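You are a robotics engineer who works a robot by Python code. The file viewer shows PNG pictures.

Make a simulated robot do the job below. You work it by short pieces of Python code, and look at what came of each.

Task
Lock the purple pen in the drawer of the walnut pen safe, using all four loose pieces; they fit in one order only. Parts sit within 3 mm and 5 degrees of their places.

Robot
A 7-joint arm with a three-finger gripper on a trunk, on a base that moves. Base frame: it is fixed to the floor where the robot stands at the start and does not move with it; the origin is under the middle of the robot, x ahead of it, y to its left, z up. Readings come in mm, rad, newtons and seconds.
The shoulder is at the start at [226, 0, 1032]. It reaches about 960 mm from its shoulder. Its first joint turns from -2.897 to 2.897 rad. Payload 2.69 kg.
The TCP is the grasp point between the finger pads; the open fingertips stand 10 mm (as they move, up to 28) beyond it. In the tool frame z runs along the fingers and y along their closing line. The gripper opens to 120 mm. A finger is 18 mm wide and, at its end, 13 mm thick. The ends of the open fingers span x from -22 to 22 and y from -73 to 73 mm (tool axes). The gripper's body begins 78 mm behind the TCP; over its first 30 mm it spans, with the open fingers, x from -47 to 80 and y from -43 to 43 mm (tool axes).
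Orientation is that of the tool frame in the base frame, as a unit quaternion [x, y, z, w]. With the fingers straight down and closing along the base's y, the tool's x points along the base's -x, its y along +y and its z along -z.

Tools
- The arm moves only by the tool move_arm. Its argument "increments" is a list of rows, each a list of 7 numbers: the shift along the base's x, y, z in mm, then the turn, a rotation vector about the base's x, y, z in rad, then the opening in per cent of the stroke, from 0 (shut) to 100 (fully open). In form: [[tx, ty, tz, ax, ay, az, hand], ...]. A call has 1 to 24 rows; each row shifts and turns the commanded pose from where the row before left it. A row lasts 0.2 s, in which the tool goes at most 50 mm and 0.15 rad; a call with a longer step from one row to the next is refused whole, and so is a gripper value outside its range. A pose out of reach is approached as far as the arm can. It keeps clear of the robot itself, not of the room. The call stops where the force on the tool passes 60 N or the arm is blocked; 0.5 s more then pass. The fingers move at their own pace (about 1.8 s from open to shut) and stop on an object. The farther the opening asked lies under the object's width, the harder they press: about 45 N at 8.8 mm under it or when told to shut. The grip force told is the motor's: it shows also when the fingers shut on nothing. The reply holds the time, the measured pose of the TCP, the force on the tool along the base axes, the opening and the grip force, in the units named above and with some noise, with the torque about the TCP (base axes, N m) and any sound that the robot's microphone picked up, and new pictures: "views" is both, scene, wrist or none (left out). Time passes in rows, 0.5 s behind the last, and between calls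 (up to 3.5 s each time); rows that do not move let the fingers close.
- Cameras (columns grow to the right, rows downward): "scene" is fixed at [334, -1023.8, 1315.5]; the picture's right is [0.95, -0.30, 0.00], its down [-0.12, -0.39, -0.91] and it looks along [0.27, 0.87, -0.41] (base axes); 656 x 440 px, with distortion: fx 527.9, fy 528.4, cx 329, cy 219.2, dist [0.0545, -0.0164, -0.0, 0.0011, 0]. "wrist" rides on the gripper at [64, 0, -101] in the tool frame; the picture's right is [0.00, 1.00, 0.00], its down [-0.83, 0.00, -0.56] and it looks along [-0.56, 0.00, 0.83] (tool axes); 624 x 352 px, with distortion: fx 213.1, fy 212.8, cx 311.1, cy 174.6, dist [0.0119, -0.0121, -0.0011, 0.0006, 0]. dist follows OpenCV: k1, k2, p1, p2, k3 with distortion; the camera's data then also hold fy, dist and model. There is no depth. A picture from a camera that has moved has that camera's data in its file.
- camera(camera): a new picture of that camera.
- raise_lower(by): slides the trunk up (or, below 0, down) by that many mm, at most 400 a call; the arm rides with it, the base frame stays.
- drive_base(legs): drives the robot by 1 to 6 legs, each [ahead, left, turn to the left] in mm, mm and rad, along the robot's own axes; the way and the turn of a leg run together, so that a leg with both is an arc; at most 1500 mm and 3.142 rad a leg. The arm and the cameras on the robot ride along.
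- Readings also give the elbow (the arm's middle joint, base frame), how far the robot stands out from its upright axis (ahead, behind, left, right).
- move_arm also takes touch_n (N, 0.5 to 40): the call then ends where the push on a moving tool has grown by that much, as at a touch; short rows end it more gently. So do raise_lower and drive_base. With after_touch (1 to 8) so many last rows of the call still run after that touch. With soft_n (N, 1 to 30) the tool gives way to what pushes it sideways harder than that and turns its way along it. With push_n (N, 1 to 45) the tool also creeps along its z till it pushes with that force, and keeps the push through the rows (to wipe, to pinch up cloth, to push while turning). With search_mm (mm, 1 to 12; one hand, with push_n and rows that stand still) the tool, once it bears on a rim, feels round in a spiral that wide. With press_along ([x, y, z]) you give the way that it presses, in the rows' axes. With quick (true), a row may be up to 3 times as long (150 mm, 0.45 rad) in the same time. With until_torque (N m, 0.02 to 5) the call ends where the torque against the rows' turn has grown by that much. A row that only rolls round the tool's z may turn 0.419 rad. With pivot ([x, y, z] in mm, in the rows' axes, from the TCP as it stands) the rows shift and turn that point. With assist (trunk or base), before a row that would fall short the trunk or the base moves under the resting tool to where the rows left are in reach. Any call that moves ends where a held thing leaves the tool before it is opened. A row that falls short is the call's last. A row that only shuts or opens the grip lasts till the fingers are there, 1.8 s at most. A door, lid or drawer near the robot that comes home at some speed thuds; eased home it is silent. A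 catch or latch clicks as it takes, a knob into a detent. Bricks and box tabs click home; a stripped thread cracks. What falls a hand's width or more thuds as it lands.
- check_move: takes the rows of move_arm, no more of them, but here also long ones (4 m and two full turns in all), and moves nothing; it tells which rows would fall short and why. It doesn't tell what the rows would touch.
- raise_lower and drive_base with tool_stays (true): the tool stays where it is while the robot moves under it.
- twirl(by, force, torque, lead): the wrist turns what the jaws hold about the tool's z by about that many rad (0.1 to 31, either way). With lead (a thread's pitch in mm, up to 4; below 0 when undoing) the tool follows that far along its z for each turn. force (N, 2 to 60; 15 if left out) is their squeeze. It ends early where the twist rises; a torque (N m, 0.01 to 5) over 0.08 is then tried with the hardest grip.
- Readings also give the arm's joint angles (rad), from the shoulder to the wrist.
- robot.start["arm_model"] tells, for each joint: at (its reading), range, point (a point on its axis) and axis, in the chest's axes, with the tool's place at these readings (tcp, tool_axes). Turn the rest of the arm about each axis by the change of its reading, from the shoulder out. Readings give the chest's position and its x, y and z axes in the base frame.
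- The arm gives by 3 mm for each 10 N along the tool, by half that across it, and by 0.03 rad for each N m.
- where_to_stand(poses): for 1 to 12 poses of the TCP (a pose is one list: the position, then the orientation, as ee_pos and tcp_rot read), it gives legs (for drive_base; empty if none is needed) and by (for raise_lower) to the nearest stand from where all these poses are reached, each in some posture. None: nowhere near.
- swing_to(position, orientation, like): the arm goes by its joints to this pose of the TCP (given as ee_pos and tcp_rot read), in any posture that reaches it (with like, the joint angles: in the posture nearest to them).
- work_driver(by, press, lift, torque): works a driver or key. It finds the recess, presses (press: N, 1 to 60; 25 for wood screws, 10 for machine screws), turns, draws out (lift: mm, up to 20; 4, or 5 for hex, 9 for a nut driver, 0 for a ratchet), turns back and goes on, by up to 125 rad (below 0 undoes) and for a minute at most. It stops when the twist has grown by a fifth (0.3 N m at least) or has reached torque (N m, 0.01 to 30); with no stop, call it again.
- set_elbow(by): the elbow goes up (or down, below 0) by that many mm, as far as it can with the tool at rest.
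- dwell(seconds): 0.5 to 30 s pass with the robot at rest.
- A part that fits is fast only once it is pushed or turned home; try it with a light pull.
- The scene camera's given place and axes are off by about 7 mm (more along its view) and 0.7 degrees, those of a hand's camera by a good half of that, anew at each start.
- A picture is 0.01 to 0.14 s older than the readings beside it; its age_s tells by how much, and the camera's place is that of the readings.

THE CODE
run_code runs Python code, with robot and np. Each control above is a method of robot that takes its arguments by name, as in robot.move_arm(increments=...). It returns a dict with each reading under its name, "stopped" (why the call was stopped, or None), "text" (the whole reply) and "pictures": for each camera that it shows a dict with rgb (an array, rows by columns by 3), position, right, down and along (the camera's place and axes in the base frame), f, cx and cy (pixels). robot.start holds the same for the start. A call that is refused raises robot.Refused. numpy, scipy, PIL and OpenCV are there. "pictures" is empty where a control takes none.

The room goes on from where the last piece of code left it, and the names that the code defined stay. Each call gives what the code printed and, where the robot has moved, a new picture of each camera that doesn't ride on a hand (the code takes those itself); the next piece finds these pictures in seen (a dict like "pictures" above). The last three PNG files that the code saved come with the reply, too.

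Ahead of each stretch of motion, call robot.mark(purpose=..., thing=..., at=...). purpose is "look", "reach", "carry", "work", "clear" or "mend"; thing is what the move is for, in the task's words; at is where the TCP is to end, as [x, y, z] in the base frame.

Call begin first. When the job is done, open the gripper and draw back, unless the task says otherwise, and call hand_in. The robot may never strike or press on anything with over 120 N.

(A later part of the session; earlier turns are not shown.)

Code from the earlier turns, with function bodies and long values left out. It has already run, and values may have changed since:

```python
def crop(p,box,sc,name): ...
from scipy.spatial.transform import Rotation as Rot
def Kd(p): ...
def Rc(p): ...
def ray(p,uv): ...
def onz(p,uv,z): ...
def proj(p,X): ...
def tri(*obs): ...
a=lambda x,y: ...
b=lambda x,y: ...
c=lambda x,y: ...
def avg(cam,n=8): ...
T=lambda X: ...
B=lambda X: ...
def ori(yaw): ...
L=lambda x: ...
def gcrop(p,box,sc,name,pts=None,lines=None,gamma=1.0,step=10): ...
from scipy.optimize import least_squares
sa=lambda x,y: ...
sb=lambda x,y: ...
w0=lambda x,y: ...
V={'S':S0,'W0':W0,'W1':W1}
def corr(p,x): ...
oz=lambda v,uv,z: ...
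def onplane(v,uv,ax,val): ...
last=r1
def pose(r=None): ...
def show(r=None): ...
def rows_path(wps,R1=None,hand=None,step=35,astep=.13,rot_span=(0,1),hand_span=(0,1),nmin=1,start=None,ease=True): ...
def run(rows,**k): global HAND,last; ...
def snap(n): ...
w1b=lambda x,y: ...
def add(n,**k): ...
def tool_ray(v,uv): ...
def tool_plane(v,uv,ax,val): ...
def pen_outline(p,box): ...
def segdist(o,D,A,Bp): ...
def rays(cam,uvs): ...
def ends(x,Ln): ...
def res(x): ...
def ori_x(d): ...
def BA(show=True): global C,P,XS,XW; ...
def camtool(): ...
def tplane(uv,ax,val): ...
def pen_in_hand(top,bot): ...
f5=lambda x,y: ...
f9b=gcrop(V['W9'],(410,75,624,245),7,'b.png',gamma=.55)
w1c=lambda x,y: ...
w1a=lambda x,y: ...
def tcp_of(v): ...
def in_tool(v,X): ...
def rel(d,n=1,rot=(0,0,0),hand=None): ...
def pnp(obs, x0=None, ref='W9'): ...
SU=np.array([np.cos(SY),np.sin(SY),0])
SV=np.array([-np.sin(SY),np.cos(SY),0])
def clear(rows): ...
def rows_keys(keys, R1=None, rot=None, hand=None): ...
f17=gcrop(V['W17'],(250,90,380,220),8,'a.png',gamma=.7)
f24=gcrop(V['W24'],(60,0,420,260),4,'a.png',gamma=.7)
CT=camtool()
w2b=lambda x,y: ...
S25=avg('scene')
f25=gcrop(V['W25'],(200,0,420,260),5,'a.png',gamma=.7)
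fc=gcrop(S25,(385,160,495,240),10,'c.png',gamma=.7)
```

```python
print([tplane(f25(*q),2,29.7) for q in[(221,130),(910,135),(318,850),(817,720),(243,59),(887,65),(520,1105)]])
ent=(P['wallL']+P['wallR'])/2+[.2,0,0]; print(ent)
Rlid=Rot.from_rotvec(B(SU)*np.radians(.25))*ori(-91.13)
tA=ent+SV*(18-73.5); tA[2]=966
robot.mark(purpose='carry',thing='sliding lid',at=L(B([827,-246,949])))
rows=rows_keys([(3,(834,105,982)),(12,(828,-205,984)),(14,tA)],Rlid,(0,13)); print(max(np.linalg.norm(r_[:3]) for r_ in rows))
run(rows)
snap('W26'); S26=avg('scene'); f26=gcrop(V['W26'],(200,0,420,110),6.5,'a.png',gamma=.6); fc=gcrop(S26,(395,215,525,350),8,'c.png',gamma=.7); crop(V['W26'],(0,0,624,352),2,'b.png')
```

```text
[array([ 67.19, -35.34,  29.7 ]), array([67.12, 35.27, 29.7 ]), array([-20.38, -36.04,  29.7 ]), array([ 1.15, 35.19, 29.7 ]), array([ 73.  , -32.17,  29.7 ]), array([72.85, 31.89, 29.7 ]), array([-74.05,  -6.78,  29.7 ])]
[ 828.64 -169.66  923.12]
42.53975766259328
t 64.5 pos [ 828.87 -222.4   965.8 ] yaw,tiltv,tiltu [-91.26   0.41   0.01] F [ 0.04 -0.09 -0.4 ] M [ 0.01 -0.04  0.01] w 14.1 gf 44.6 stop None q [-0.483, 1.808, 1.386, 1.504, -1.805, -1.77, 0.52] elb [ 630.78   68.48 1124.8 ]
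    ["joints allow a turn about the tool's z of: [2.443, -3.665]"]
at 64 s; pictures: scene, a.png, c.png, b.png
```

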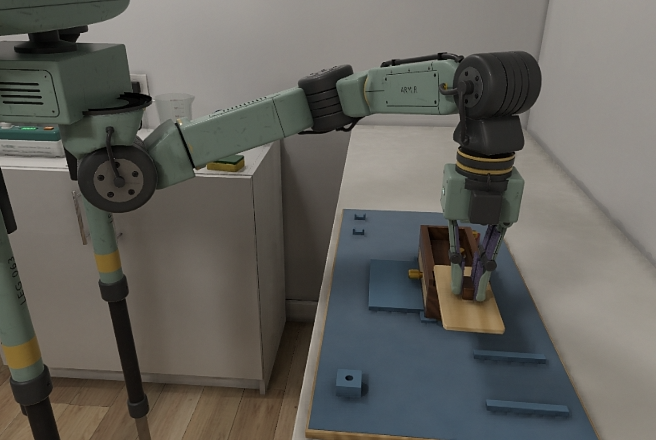

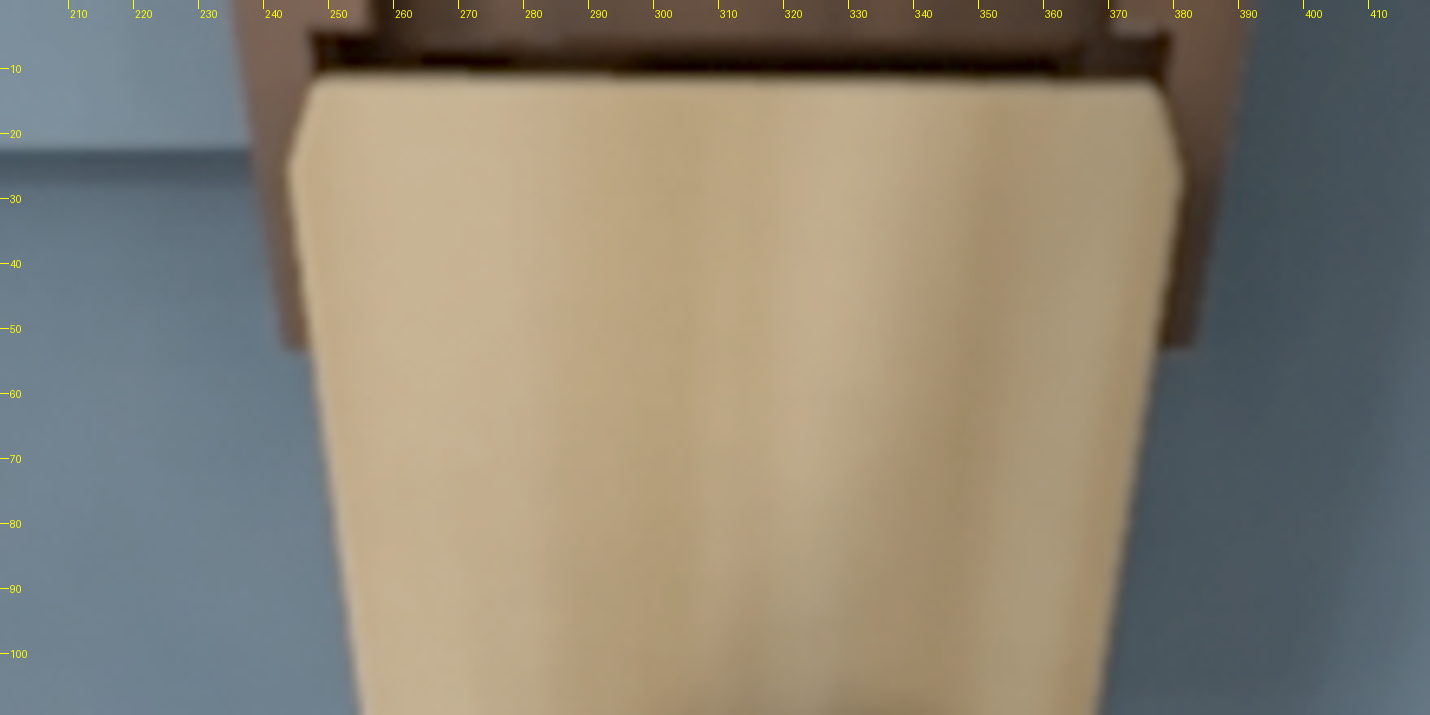

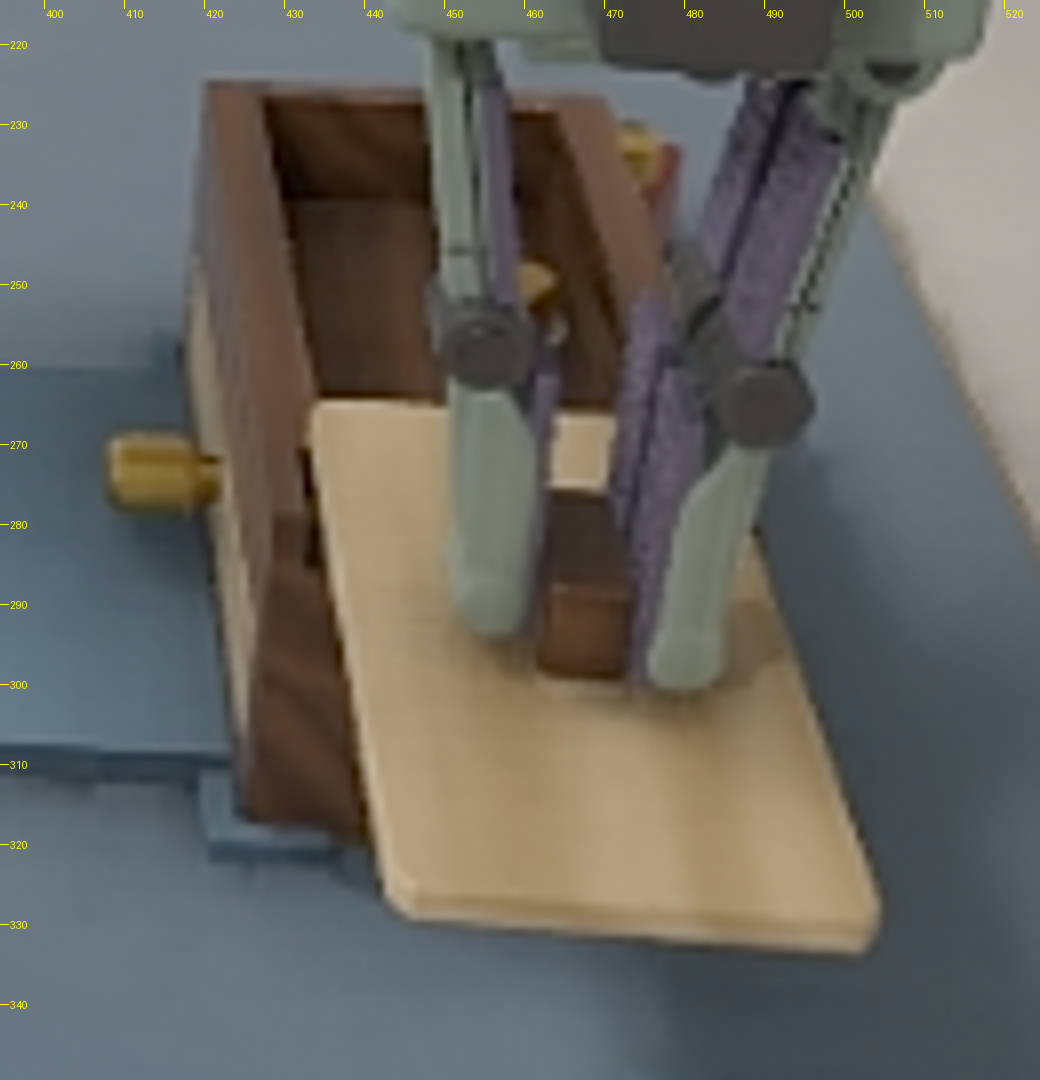

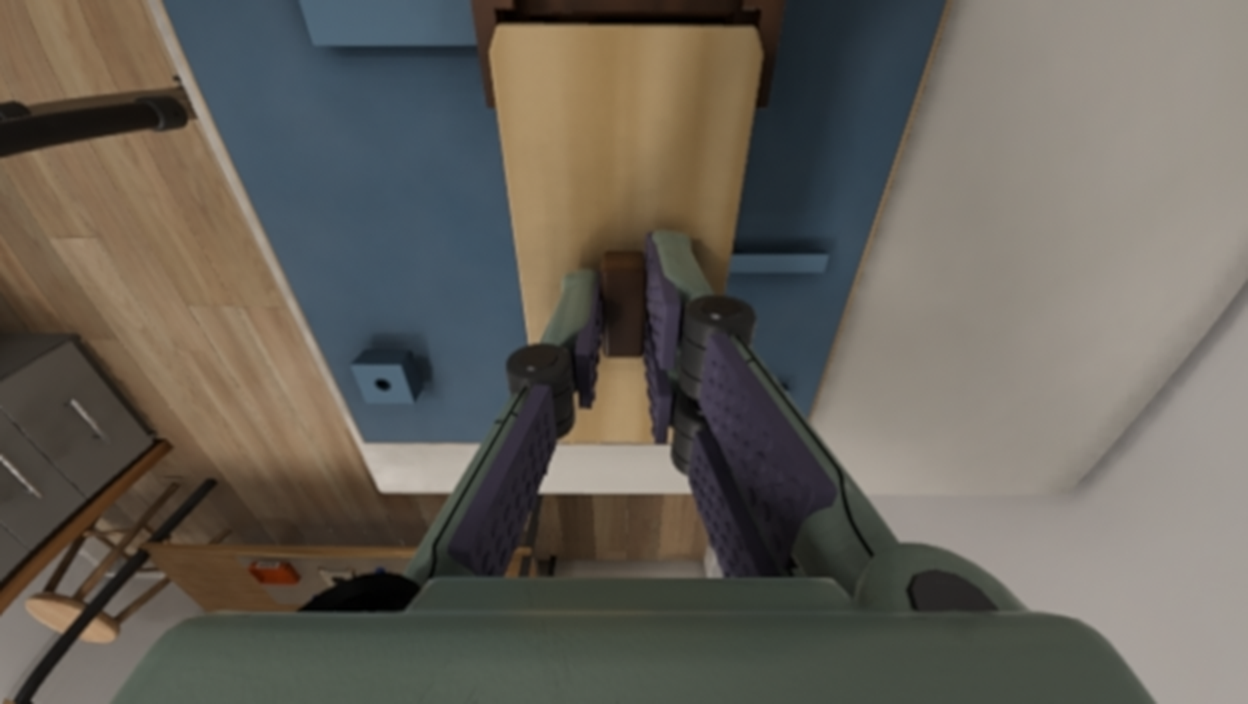

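```python
o26=[('safeNL',f26(286,351)),('safeNR',f26(1195,349)),('lipL1',f26(308,33)),('lipR1',f26(1173,33)),('lipL2',f26(372,33)),('lipR2',f26(1110,34)),(P['plat2']-[.3,0,0],c(313,46)),('blkhole',c(382.5,384))]
p,R=pnp(o26,ref='W26'); print(p,tcp_of('W26')[0]); print(R)
for n in('safeNL','safeNR','lipL1','lipR1','safeTL','safeTR','ks3','ks4'): print(n,(P[n]-p)@R)
print([tplane(f26(*q),2,29.7) for q in[(287,170),(1185,178),(362,710),(1097,710),(400,77),(1100,82)]])
X1=T(tri((C['W26'],f26(316,78)),(C['S'],fc(315,400)))[0]); print('lead',X1,in_tool('W26',X1))
# trailing top edge: scene rays cut with the wrist's plane through that edge
gcrop(V['W26'],(270,200,350,235),14,'a.png',step=5)
o,d1=ray(C['W26'],(295,220.6)); _,d2=ray(C['W26'],(320,220.6)); nn=np.cross(d1,d2)
for q in[(418,895),(868,928)]:
    o2,d=ray(C['S'],fc(*q)); X=T(o2+d*((o-o2)@nn)/(d@nn)); print('trail',X,in_tool('W26',X))
    print(onplane('S',fc(q[0]-3,q[1]+25),1,X[1]))
```

```text
rms 0.4683934275255342
[ 826.36 -222.95  966.88] [ 828.15 -223.71  965.98]
[[ 0.02  1.    0.  ]
 [ 1.   -0.02 -0.01]
 [-0.01  0.   -1.  ]]
safeNL [ 53.35 -41.23  43.28]
safeNR [53.72 42.29 43.39]
lipL1 [ 76.92 -35.13  42.95]
lipR1 [76.98 36.32 43.25]
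safeTL [233.13 -41.56  42.37]
safeTR [233.72  42.14  42.52]
ks3 [61.96 31.18 54.16]
ks4 [ 61.75 -30.12  54.54]
[array([ 67.13, -35.37,  29.7 ]), array([66.96, 35.46, 29.7 ]), array([ 24.73, -35.49,  29.7 ]), array([25.02, 35.12, 29.7 ]), array([ 73.01, -25.75,  29.7 ]), array([72.98, 27.79, 29.7 ])]
lead [ 795.9  -149.76  935.15] [ 73.27 -33.52  31.1 ]
trail [ 794.02 -297.54  936.15] [-74.52 -32.47  29.96]
[ 793.99 -297.54  931.71]
trail [ 857.88 -298.88  935.54] [-74.59  31.41  30.17]
[ 858.03 -298.88  931.15]
at 64 s; pictures: a.png
```

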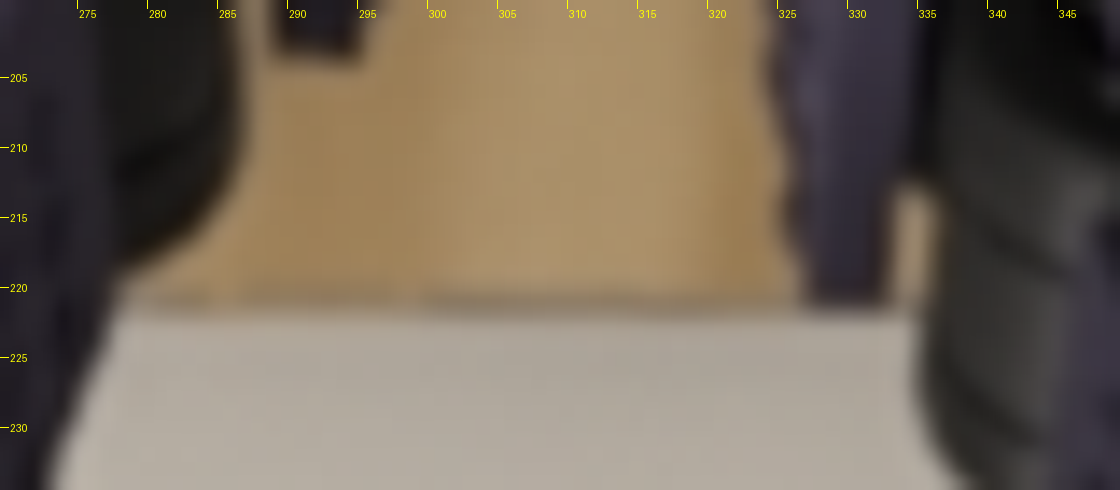

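```python
rows=rel(-SV*12+SU*.8+[0,0,-1],1,rot=(0,0,.25))+rel(-SV*6.5+[0,0,-3],1)+rel([0,0,-7],1)+rel(SV*1+[0,0,-4.5],1)+rel(SV*13,3)
run(rows,touch_n=4)
if not last['stopped']:
    run(rel([0,0,-5],5),touch_n=2)
snap('W27'); S27=avg('scene'); f26=gcrop(V['W27'],(200,0,420,110),6.5,'a.png',gamma=.6); fc=gcrop(S27,(395,215,525,350),8,'c.png',gamma=.7)
```

```text
t 66.7 pos [ 830.22 -227.89  949.4 ] yaw,tiltv,tiltu [-91.     0.48  -0.09] F [-2.41 -0.44 -0.3 ] M [0.03 0.07 0.11] w 14.1 gf 44.9 stop None q [-0.475, 1.789, 1.408, 1.511, -1.791, -1.745, 0.511] elb [ 632.23   66.48 1115.  ]
    ["joints allow a turn about the tool's z of: [2.443, -3.665]"]
t 67.8 pos [ 830.22 -227.89  949.1 ] yaw,tiltv,tiltu [-91.     0.48  -0.09] F [-1.17 -1.12 -0.8 ] M [-0.01 -0.02  0.04] w 14.1 gf 45.0 stop stopped in row 3: the force on the tool changed by as much as was asked; the commanded pose now lies on the row's line, as far along as the tool got q [-0.475, 1.787, 1.407, 1.511, -1.789, -1.745, 0.511] elb [ 634.69   64.67 1116.7 ]
    ["joints allow a turn about the tool's z of: [2.443, -3.665]", "stopped in row 3: the force on the tool changed by as much as was asked; the commanded pose now lies on the row's line, as far along as the tool got"]
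at 68 s; pictures: scene, a.png, c.png
```

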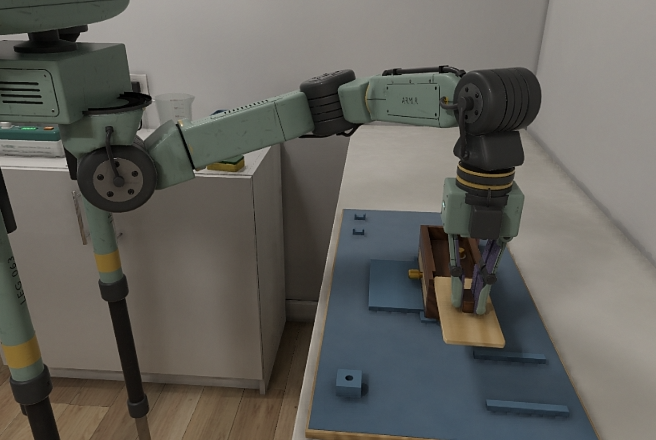

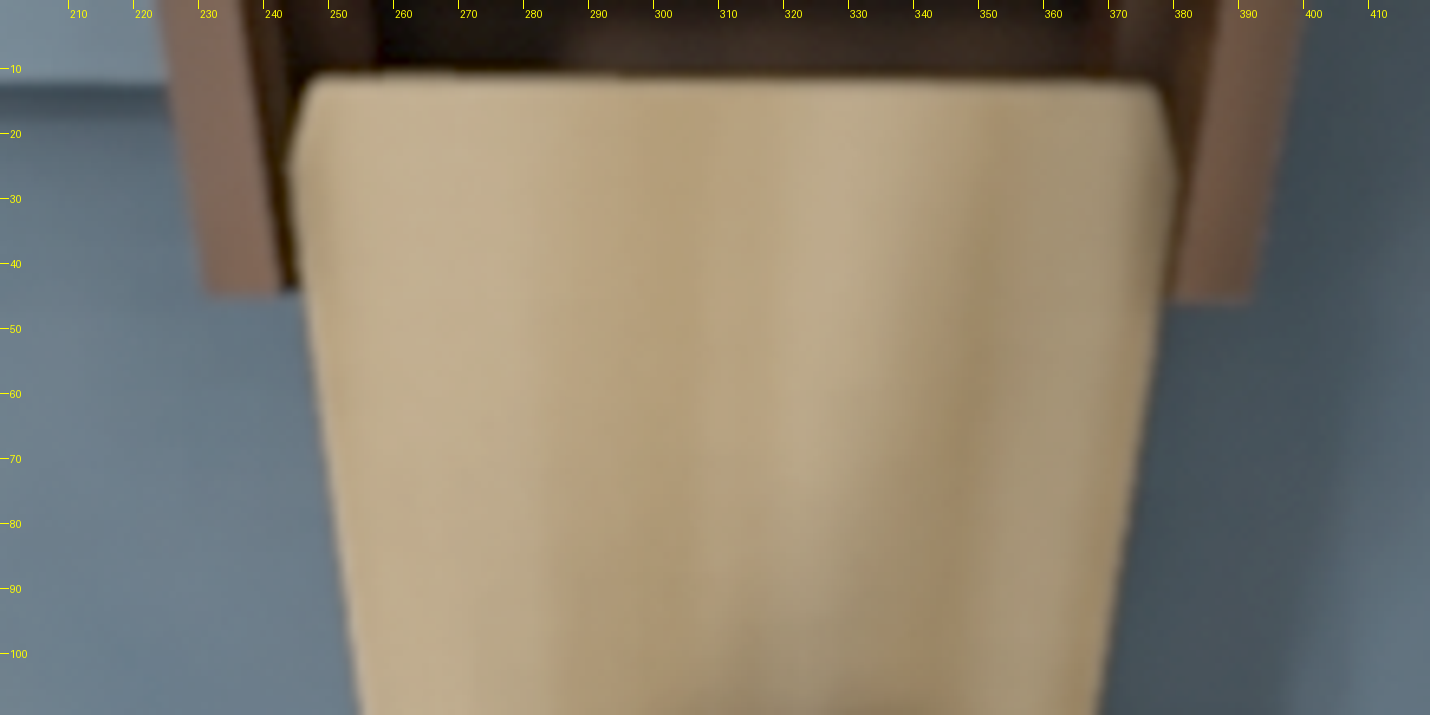

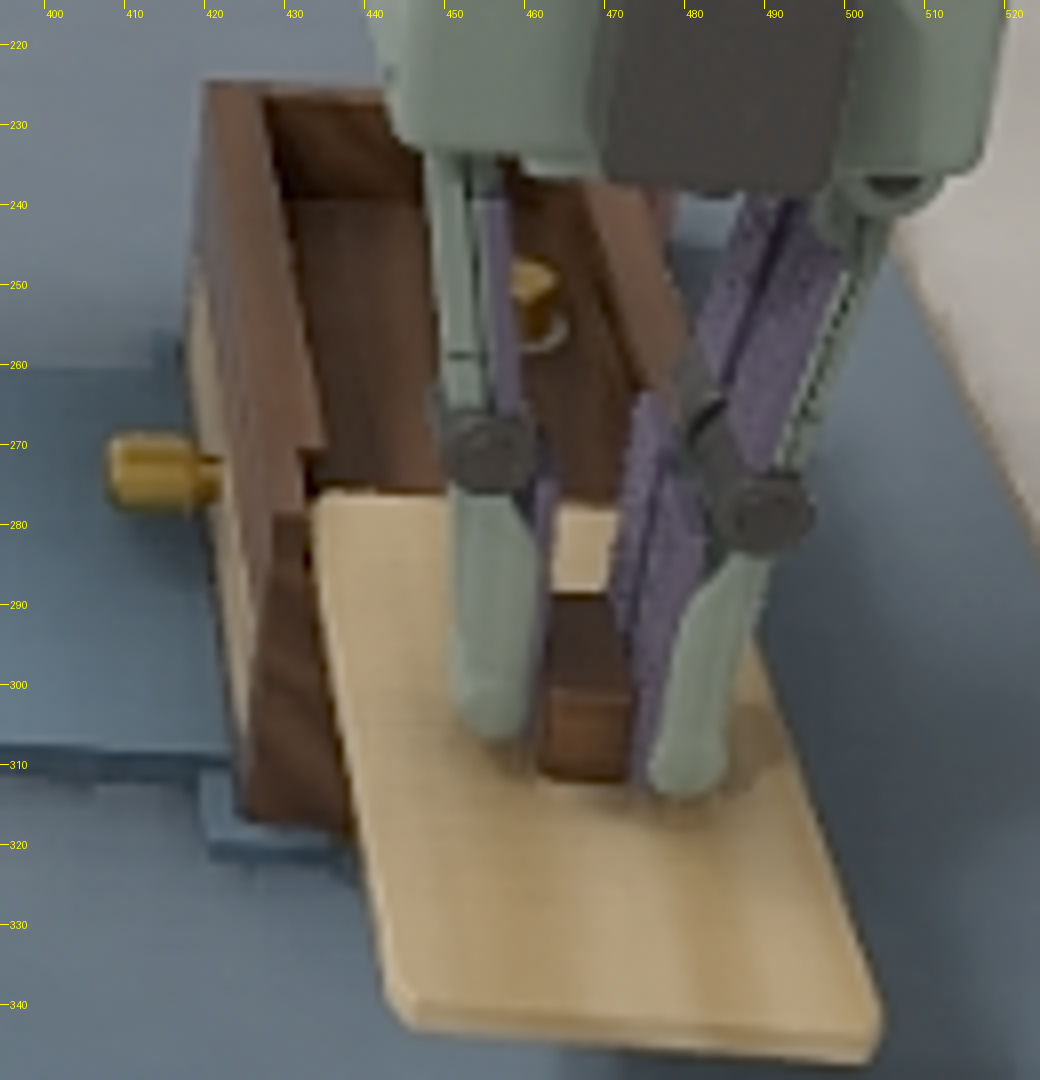

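```python
def ztop(q1,q2,wd):
    return least_squares(lambda z:np.linalg.norm(tplane(q1,2,z[0])-tplane(q2,2,z[0]))-wd,[25]).x[0]
z26=ztop(f26(286,351),f26(1195,349),83.5); z27=ztop(f26(204,296),f26(1253,304),83.5); z27b=ztop(f26(279,294),f26(1176,302),71.5)
print(z26,ztop(f26(308,33),f26(1173,33),71.5),z27,z27b,tplane(f26(204,296),2,z27),tplane(f26(1253,304),2,z27),tcp_of('W27')[0])
X1=T(tri((C['W27'],f26(314,76)),(C['S'],fc(315,490)))[0]); print('lead',X1)
o,d1=ray(C['W27'],(295,220.6)); _,d2=ray(C['W27'],(320,220.6)); nn=np.cross(d1,d2)
for q in[(418,1006),(868,1039)]:
    o2,d=ray(C['S'],fc(*q)); X=T(o2+d*((o-o2)@nn)/(d@nn)); print('trail',X)
print(last['moment'],last['ft_force'])
```

```text
42.593559832061516 42.60786180172351 25.291504254952795 25.562036628433763 [ 58.83 -42.24  25.29] [58.68 41.26 25.29] [ 829.97 -227.94  950.92]
lead [ 796.95 -153.91  919.02]
trail [ 794.77 -302.89  920.41]
trail [ 858.84 -303.92  919.79]
[-0.02, -0.01, 0.04] [-1.5, -0.6, -0.8]
at 68 s; pictures: none, as the robot has not moved
```

```python
robot.mark(purpose='work',thing='sliding lid',at=L(B([831,-72,948.5])))
run(rel(SV*3-SU*.7+[0,0,-.7],1,rot=(.2,0,0))+rel(SV*10,3)+rel(SV*37,7),touch_n=5)
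snap('W28'); S28=avg('scene'); f26=gcrop(V['W28'],(200,0,420,140),6.5,'a.png',gamma=.6); fc=gcrop(S28,(395,215,525,350),8,'c.png',gamma=.7)
```

```text
t 70.5 pos [ 829.73 -178.36  948.1 ] yaw,tiltv,tiltu [-91.16   0.25   0.04] F [-1.24 -1.47 -4.2 ] M [-0.21 -0.12  0.06] w 14.1 gf 44.8 stop None q [-0.592, 1.78, 1.388, 1.571, -1.787, -1.752, 0.569] elb [ 615.13  102.93 1112.6 ]
    ["joints allow a turn about the tool's z of: [2.443, -3.665]"]
at 71 s; pictures: scene, a.png, c.png
```

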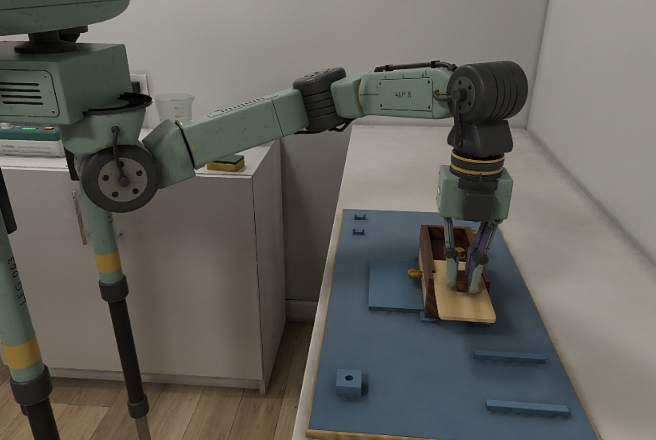

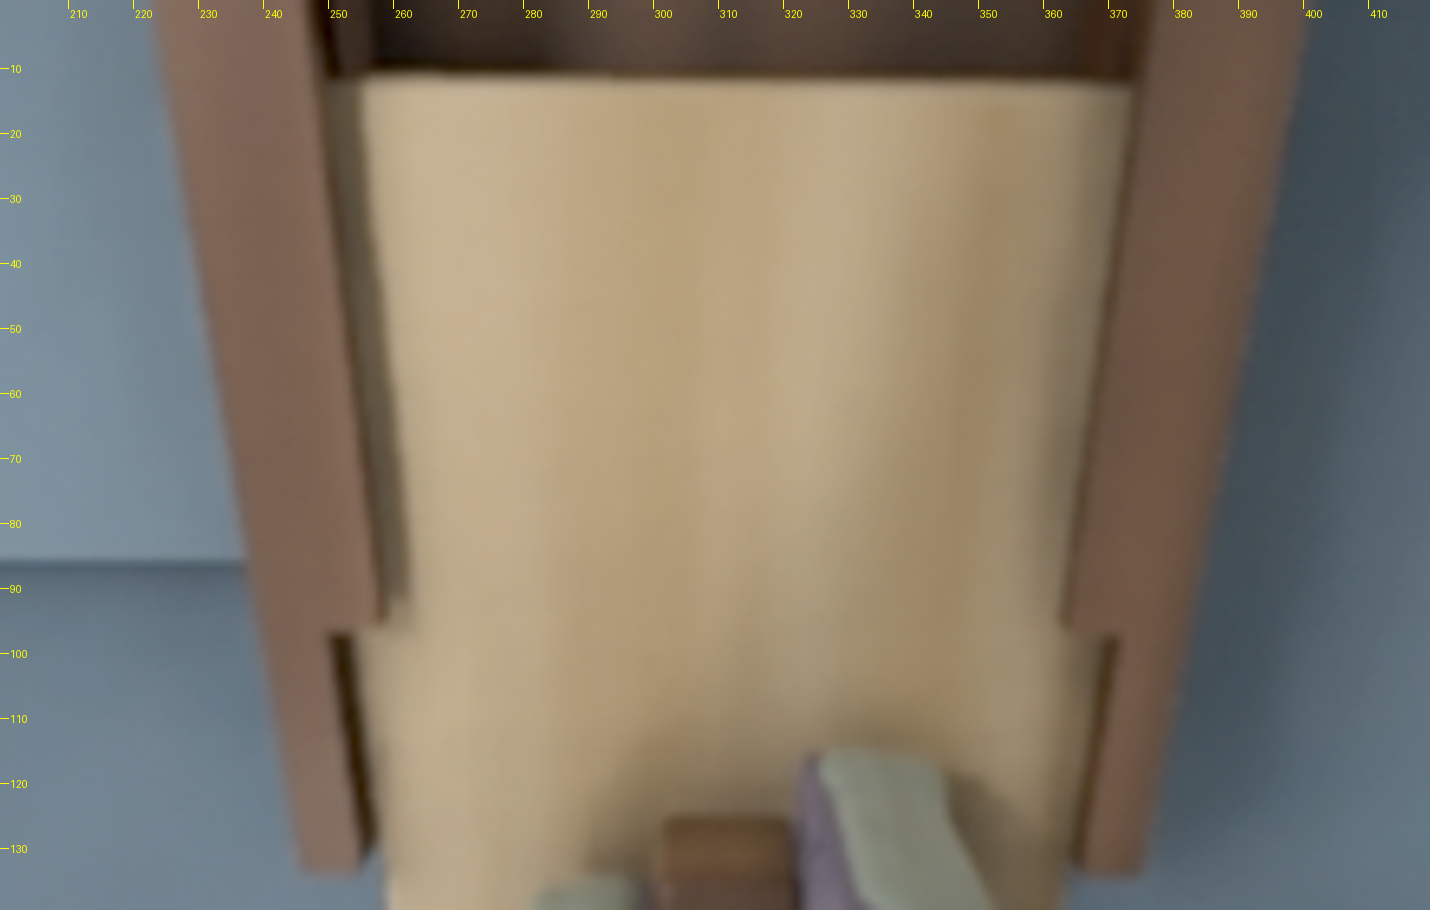

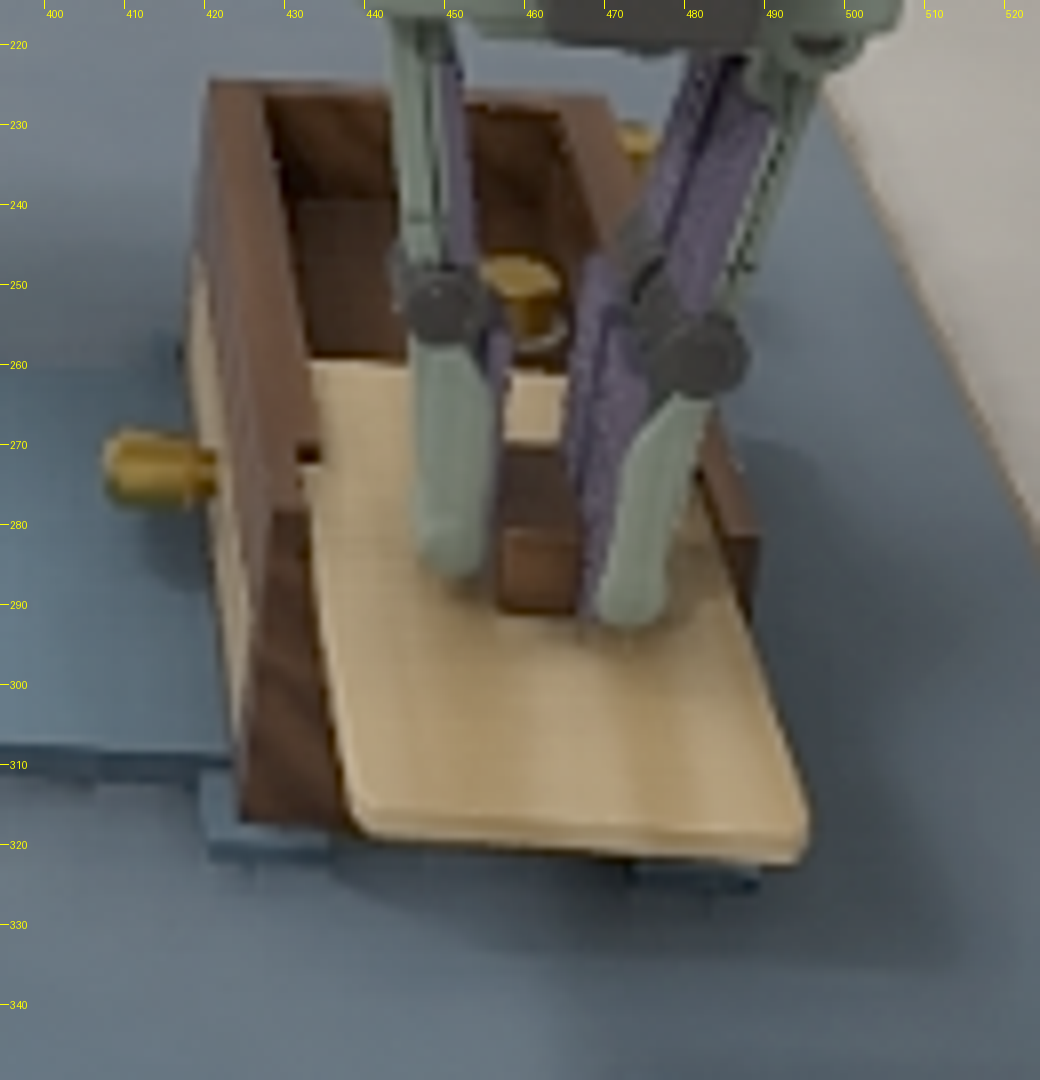

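```python
run(rel(SV*4-SU*.4+[0,0,-1.3],1,rot=(-.1,-.3,0))+rel(SV*93,16),touch_n=8)
if not last['stopped']:
    run(rel(SV*13,6),touch_n=5)
snap('W29'); S29=avg('scene'); f29=gcrop(V['W29'],(200,0,420,260),5,'a.png',gamma=.6); fc=gcrop(S29,(395,200,505,330),8,'c.png',gamma=.7); crop(V['W29'],(0,0,624,352),2,'b.png')
```

```text
t 74.8 pos [830.92 -82.   948.6 ] yaw,tiltv,tiltu [-91.     0.12   0.22] F [-1.19 -0.26 -3.3 ] M [ 0.04 -0.07  0.03] w 14.1 gf 44.8 stop None q [-0.794, 1.754, 1.361, 1.623, -1.766, -1.77, 0.716] elb [ 576.97  163.76 1106.1 ]
    ["joints allow a turn about the tool's z of: [2.269, -3.84]"]
t 76.4 pos [831.68 -69.72 947.8 ] yaw,tiltv,tiltu [-91.1    0.03   0.16] F [ 0.13 -5.12 -0.5 ] M [-0.01 -0.02  0.08] w 14.1 gf 45.0 stop None q [-0.815, 1.747, 1.356, 1.623, -1.761, -1.775, 0.738] elb [ 573.64  170.93 1105.6 ]
    ["joints allow a turn about the tool's z of: [2.269, -3.84]"]
at 76 s; pictures: scene, a.png, c.png, b.png
```

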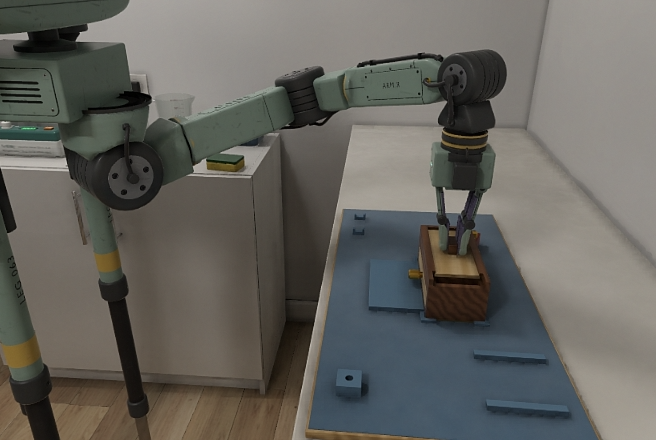

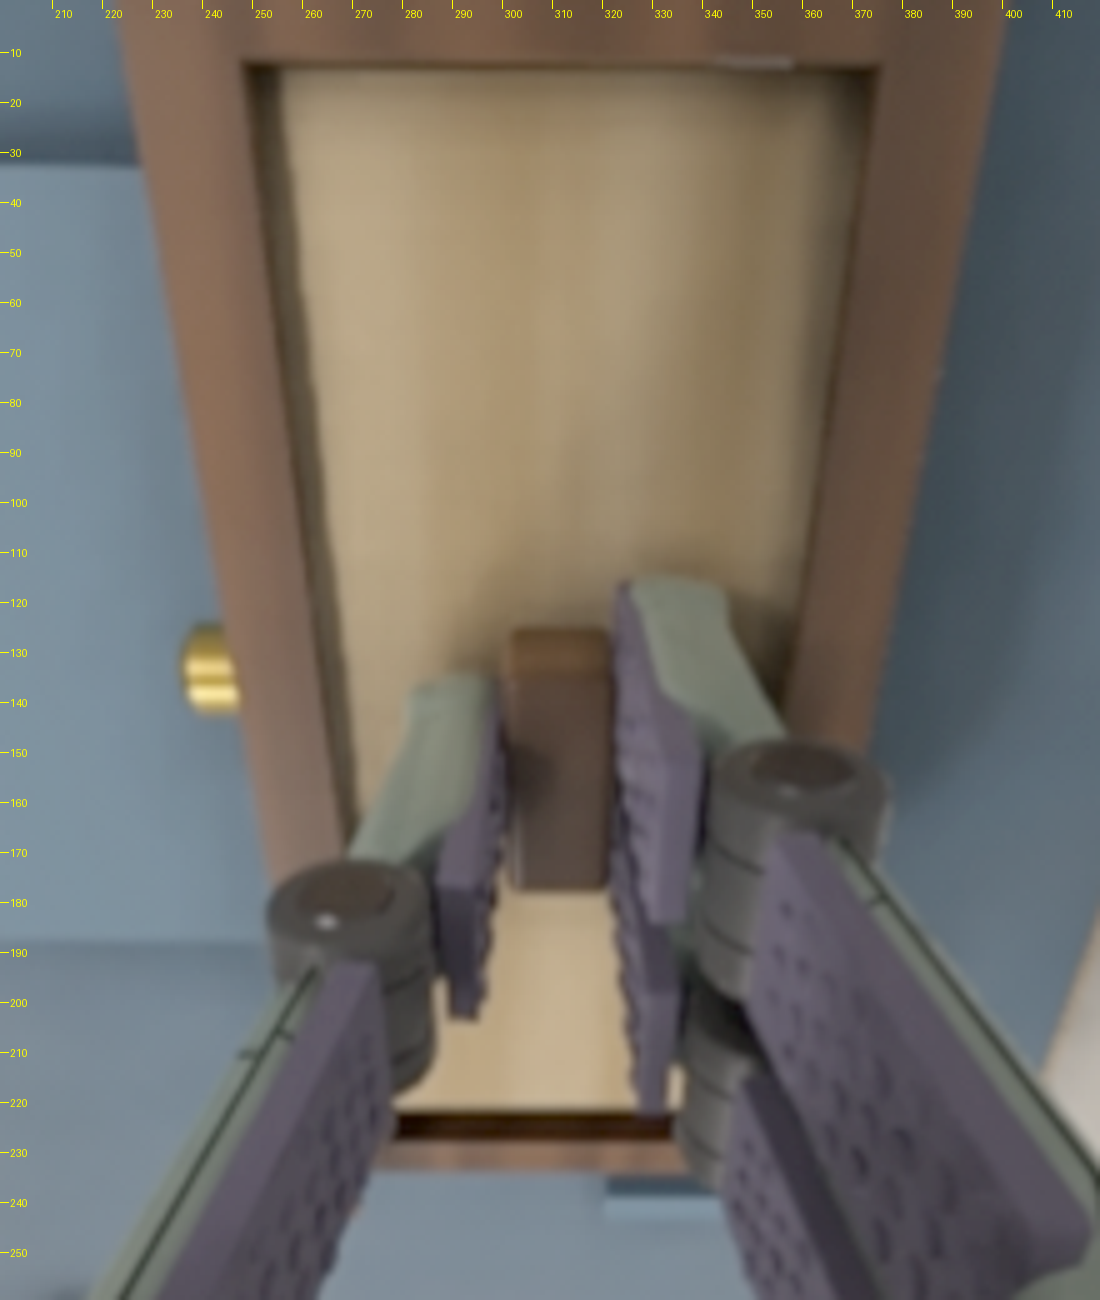

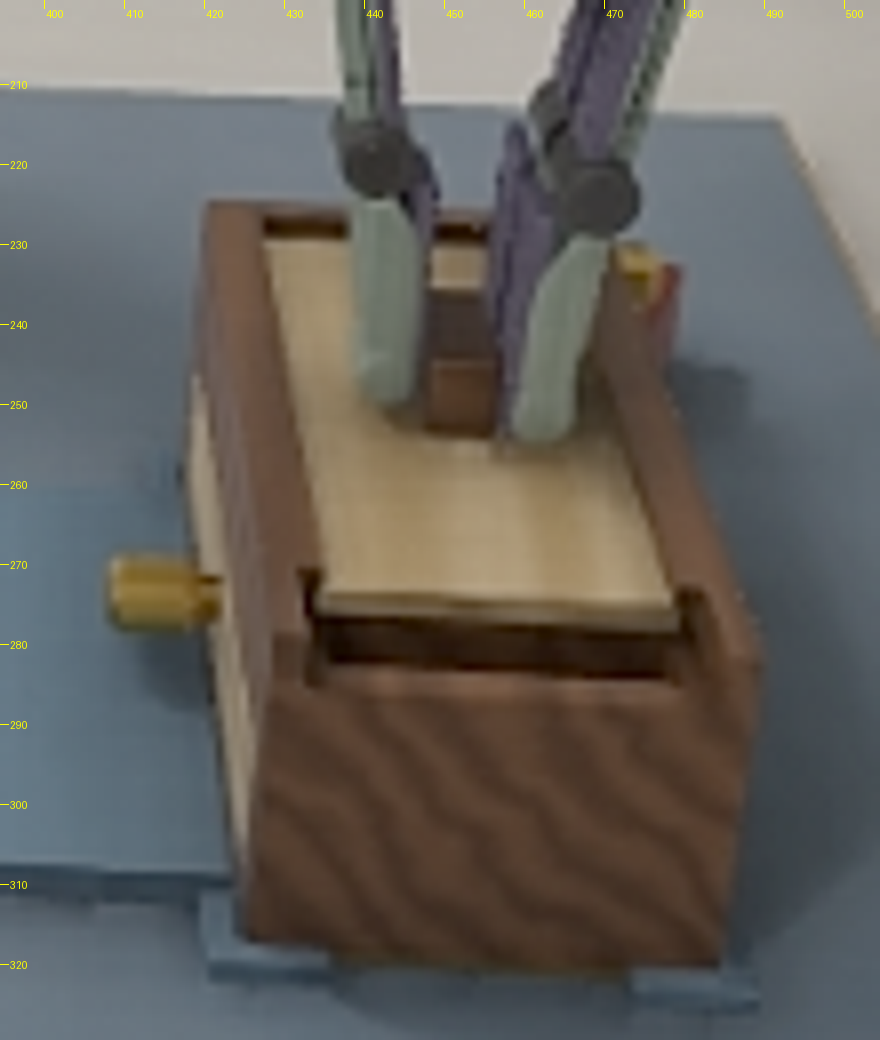

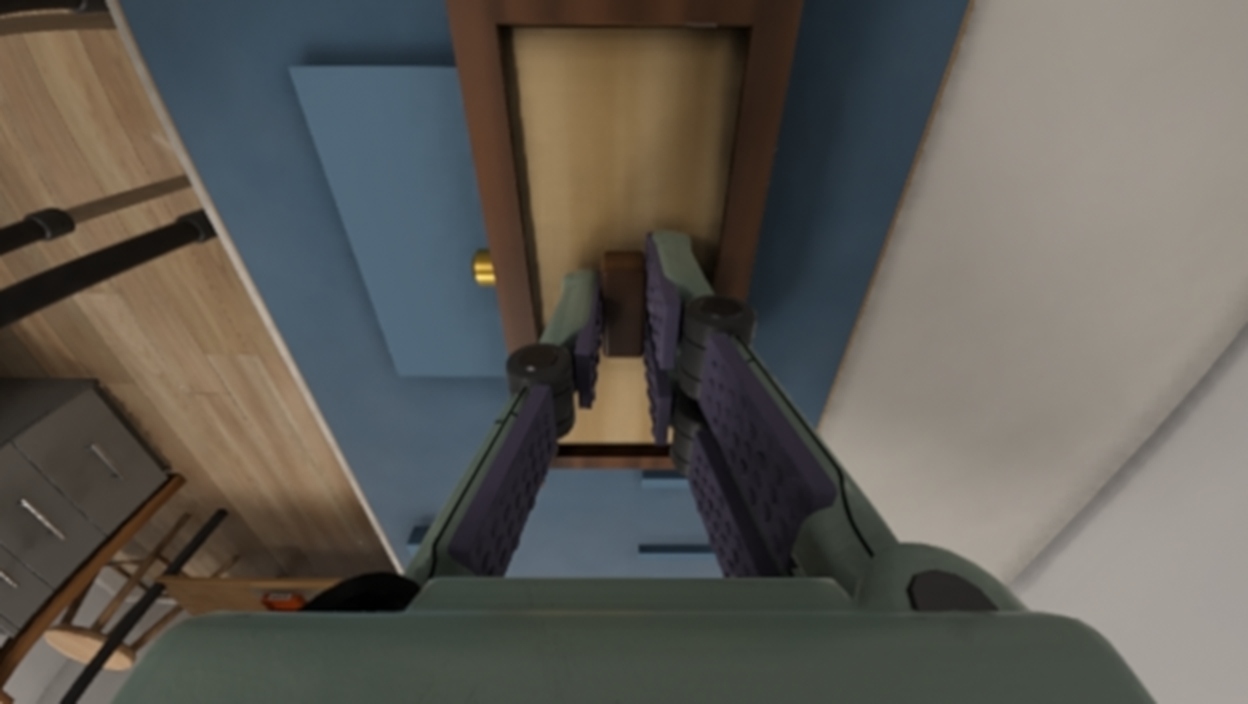

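```python
robot.mark(purpose='clear',thing='sliding lid',at=L(B([831.5,-70,975])))
run(rel(-SV*.5,1)+rel([0,0,0],hand=21)+rel([0,0,26],2,hand=21))
robot.mark(purpose='reach',thing='red key',at=L(B([891,57.2,904.5])))
run(rows_path([(884,46,975),(891,57.2,927)],ori(-111.3),step=32))
snap('W30'); S30=avg('scene'); f30=gcrop(V['W30'],(250,70,380,200),8,'a.png',gamma=.7); fc=gcrop(S30,(395,180,505,330),7,'c.png',gamma=.7); crop(V['W30'],(0,0,624,352),2,'b.png')
```

```text
t 78.0 pos [831.83 -69.56 973.  ] yaw,tiltv,tiltu [-91.1    0.03   0.16] F [-0.07  0.19  0.4 ] M [0.03 0.02 0.  ] w 25.2 gf 0.1 stop None q [-0.82, 1.84, 1.381, 1.59, -1.847, -1.751, 0.764] elb [ 566.67  165.75 1134.  ]
    ["joints allow a turn about the tool's z of: [2.269, -3.84]"]
t 79.9 pos [890.34  59.78 927.1 ] yaw,tiltv,tiltu [-111.23   -0.16    0.  ] F [-0.84  0.2   0.2 ] M [-0.01 -0.    0.03] w 25.2 gf 0.1 stop None q [-0.881, 1.738, 1.436, 1.325, -1.702, -1.737, 1.473] elb [ 558.05  193.76 1095.7 ]
    ["joints allow a turn about the tool's z of: [1.396, -4.538]"]
at 80 s; pictures: scene, a.png, c.png, b.png
```

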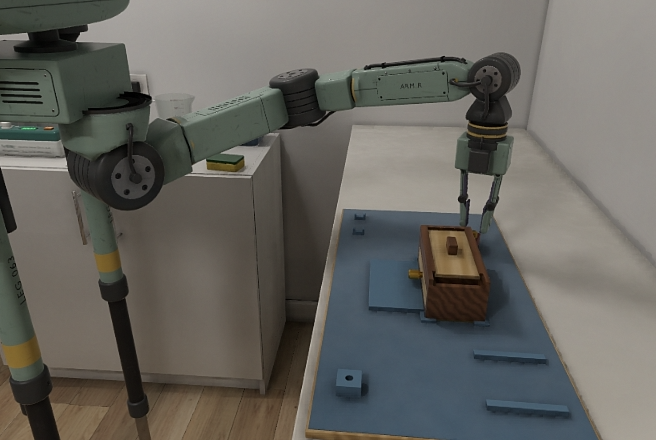

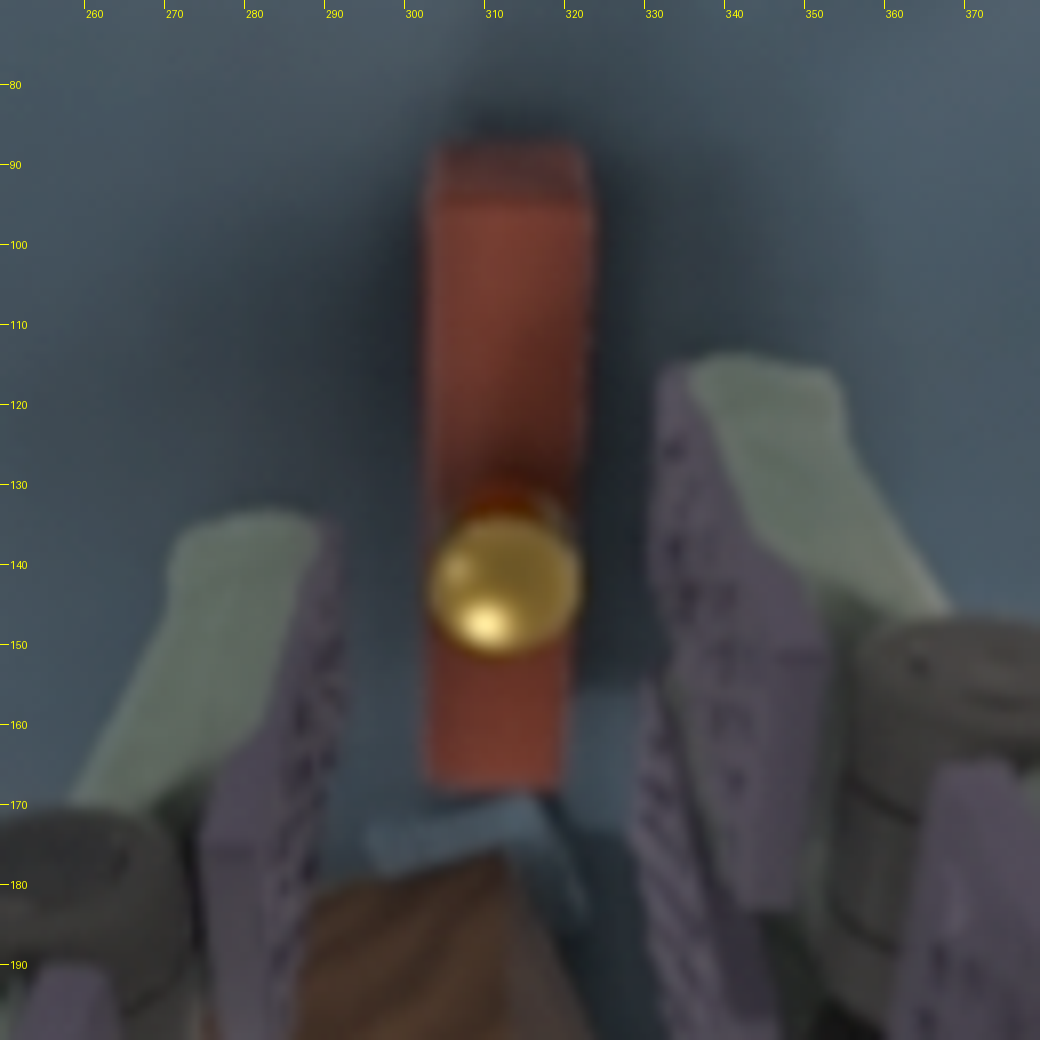

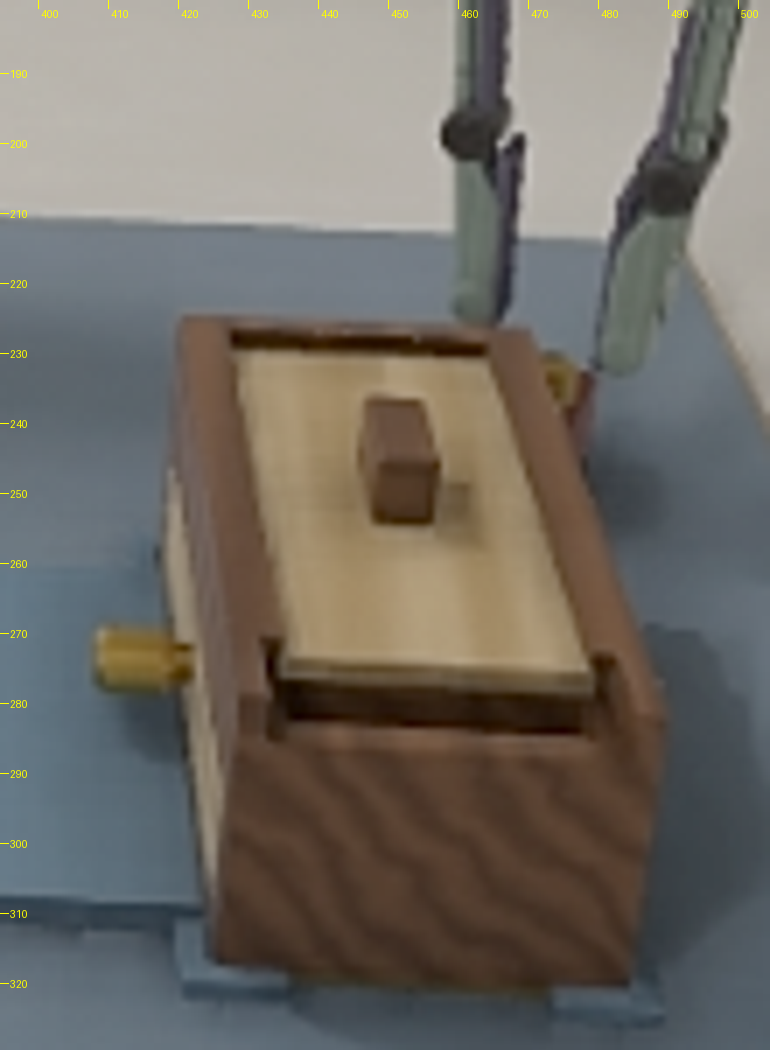

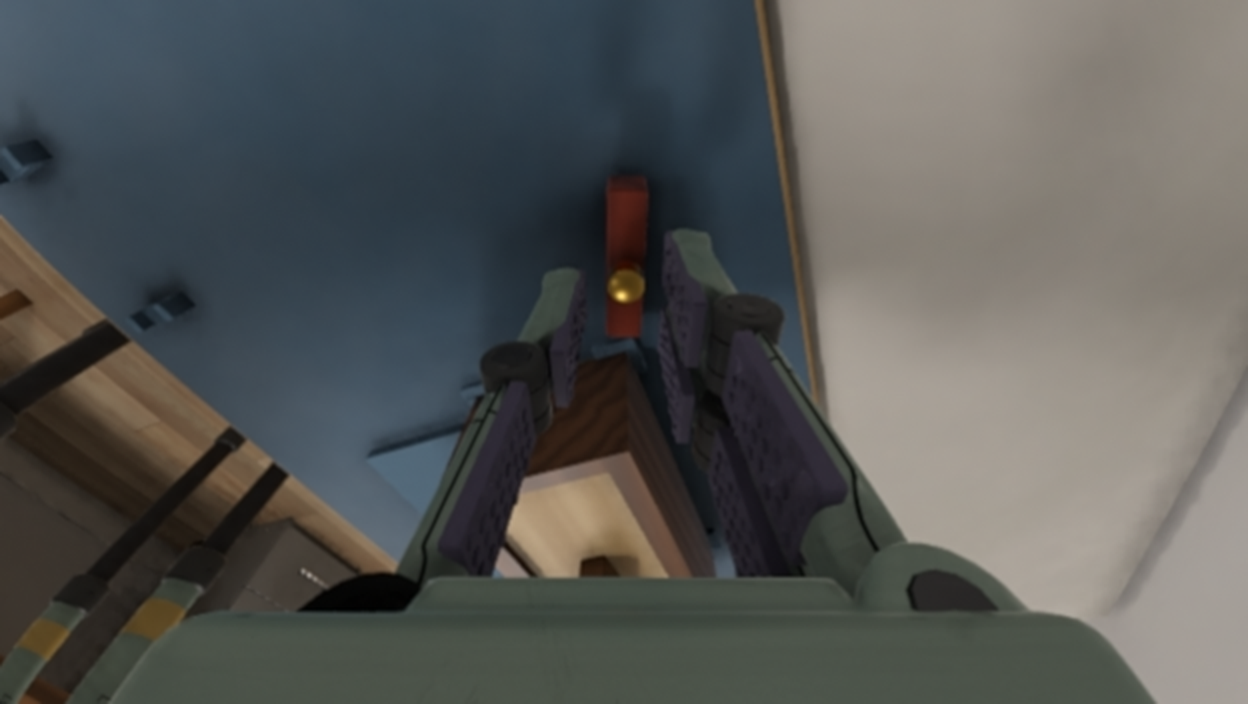

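```python
p,R=tcp_of('W30'); zk=p[2]-P['keytop'][2]; kt=tplane(f30(505,585),2,zk+.7); print(p,zk,kt,in_tool('W30',P['keytop']))
cs=[tplane(f30(*q),2,zk+13.5) for q in[(425,203),(597,203),(424,792),(563,792)]]; print(cs,np.mean(cs,0))
m=(np.mean(cs,0)+kt)/2; d=R@np.array([m[0]+.3,m[1]-.2,0]); d[2]=0; dz=zk+13.5-28; print(d,dz)
if np.linalg.norm(d)<5 and 19<dz<25:
    run(rel(d+[0,0,-8])+rel([0,0,-(dz-8)],3)+rel([0,0,0])+rel([0,0,0],hand=3.5))
    if not last['stopped'] and 10<last['width']<16:
        robot.mark(purpose='carry',thing='red key',at=L(B([828.8,-153.8,952])))
        run(rows_path([T(last['ee_pos'])+[0,0,55]],step=20))
    snap('W31'); S31=avg('scene'); f30=gcrop(V['W31'],(250,70,380,200),8,'a.png',gamma=.7); fc=gcrop(S31,(425,170,525,260),10,'c.png',gamma=.7)
```

```text
[891.03  58.87 928.07] 37.61158860100147 [-2.42  0.7  38.31] [-1.57  0.45 37.61]
[array([28.02, -6.47, 51.11]), array([28.08,  8.56, 51.11]), array([-33.01,  -7.6 ,  51.11]), array([-32.96,   7.36,  51.11])] [-2.47  0.46 51.11]
[-0.42 -2.14  0.  ] 23.111588601001472
t 82.0 pos [890.63  55.58 905.8 ] yaw,tiltv,tiltu [-111.23   -0.16    0.  ] F [-0.09  0.01 -0.05] M [-0.    0.03  0.02] w 11.6 gf 27.3 stop None q [-0.885, 1.703, 1.45, 1.349, -1.674, -1.712, 1.457] elb [ 559.24  192.95 1086.8 ]
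    ["joints allow a turn about the tool's z of: [1.396, -4.538]"]
t 83.3 pos [890.74  55.84 961.2 ] yaw,tiltv,tiltu [-111.23   -0.16    0.  ] F [0.41 0.06 0.7 ] M [-0.02  0.01 -0.01] w 11.6 gf 27.1 stop None q [-0.862, 1.784, 1.408, 1.288, -1.733, -1.778, 1.478] elb [ 560.67  183.28 1113.3 ]
    ["joints allow a turn about the tool's z of: [1.396, -4.538]"]
at 83 s; pictures: scene, a.png, c.png
```

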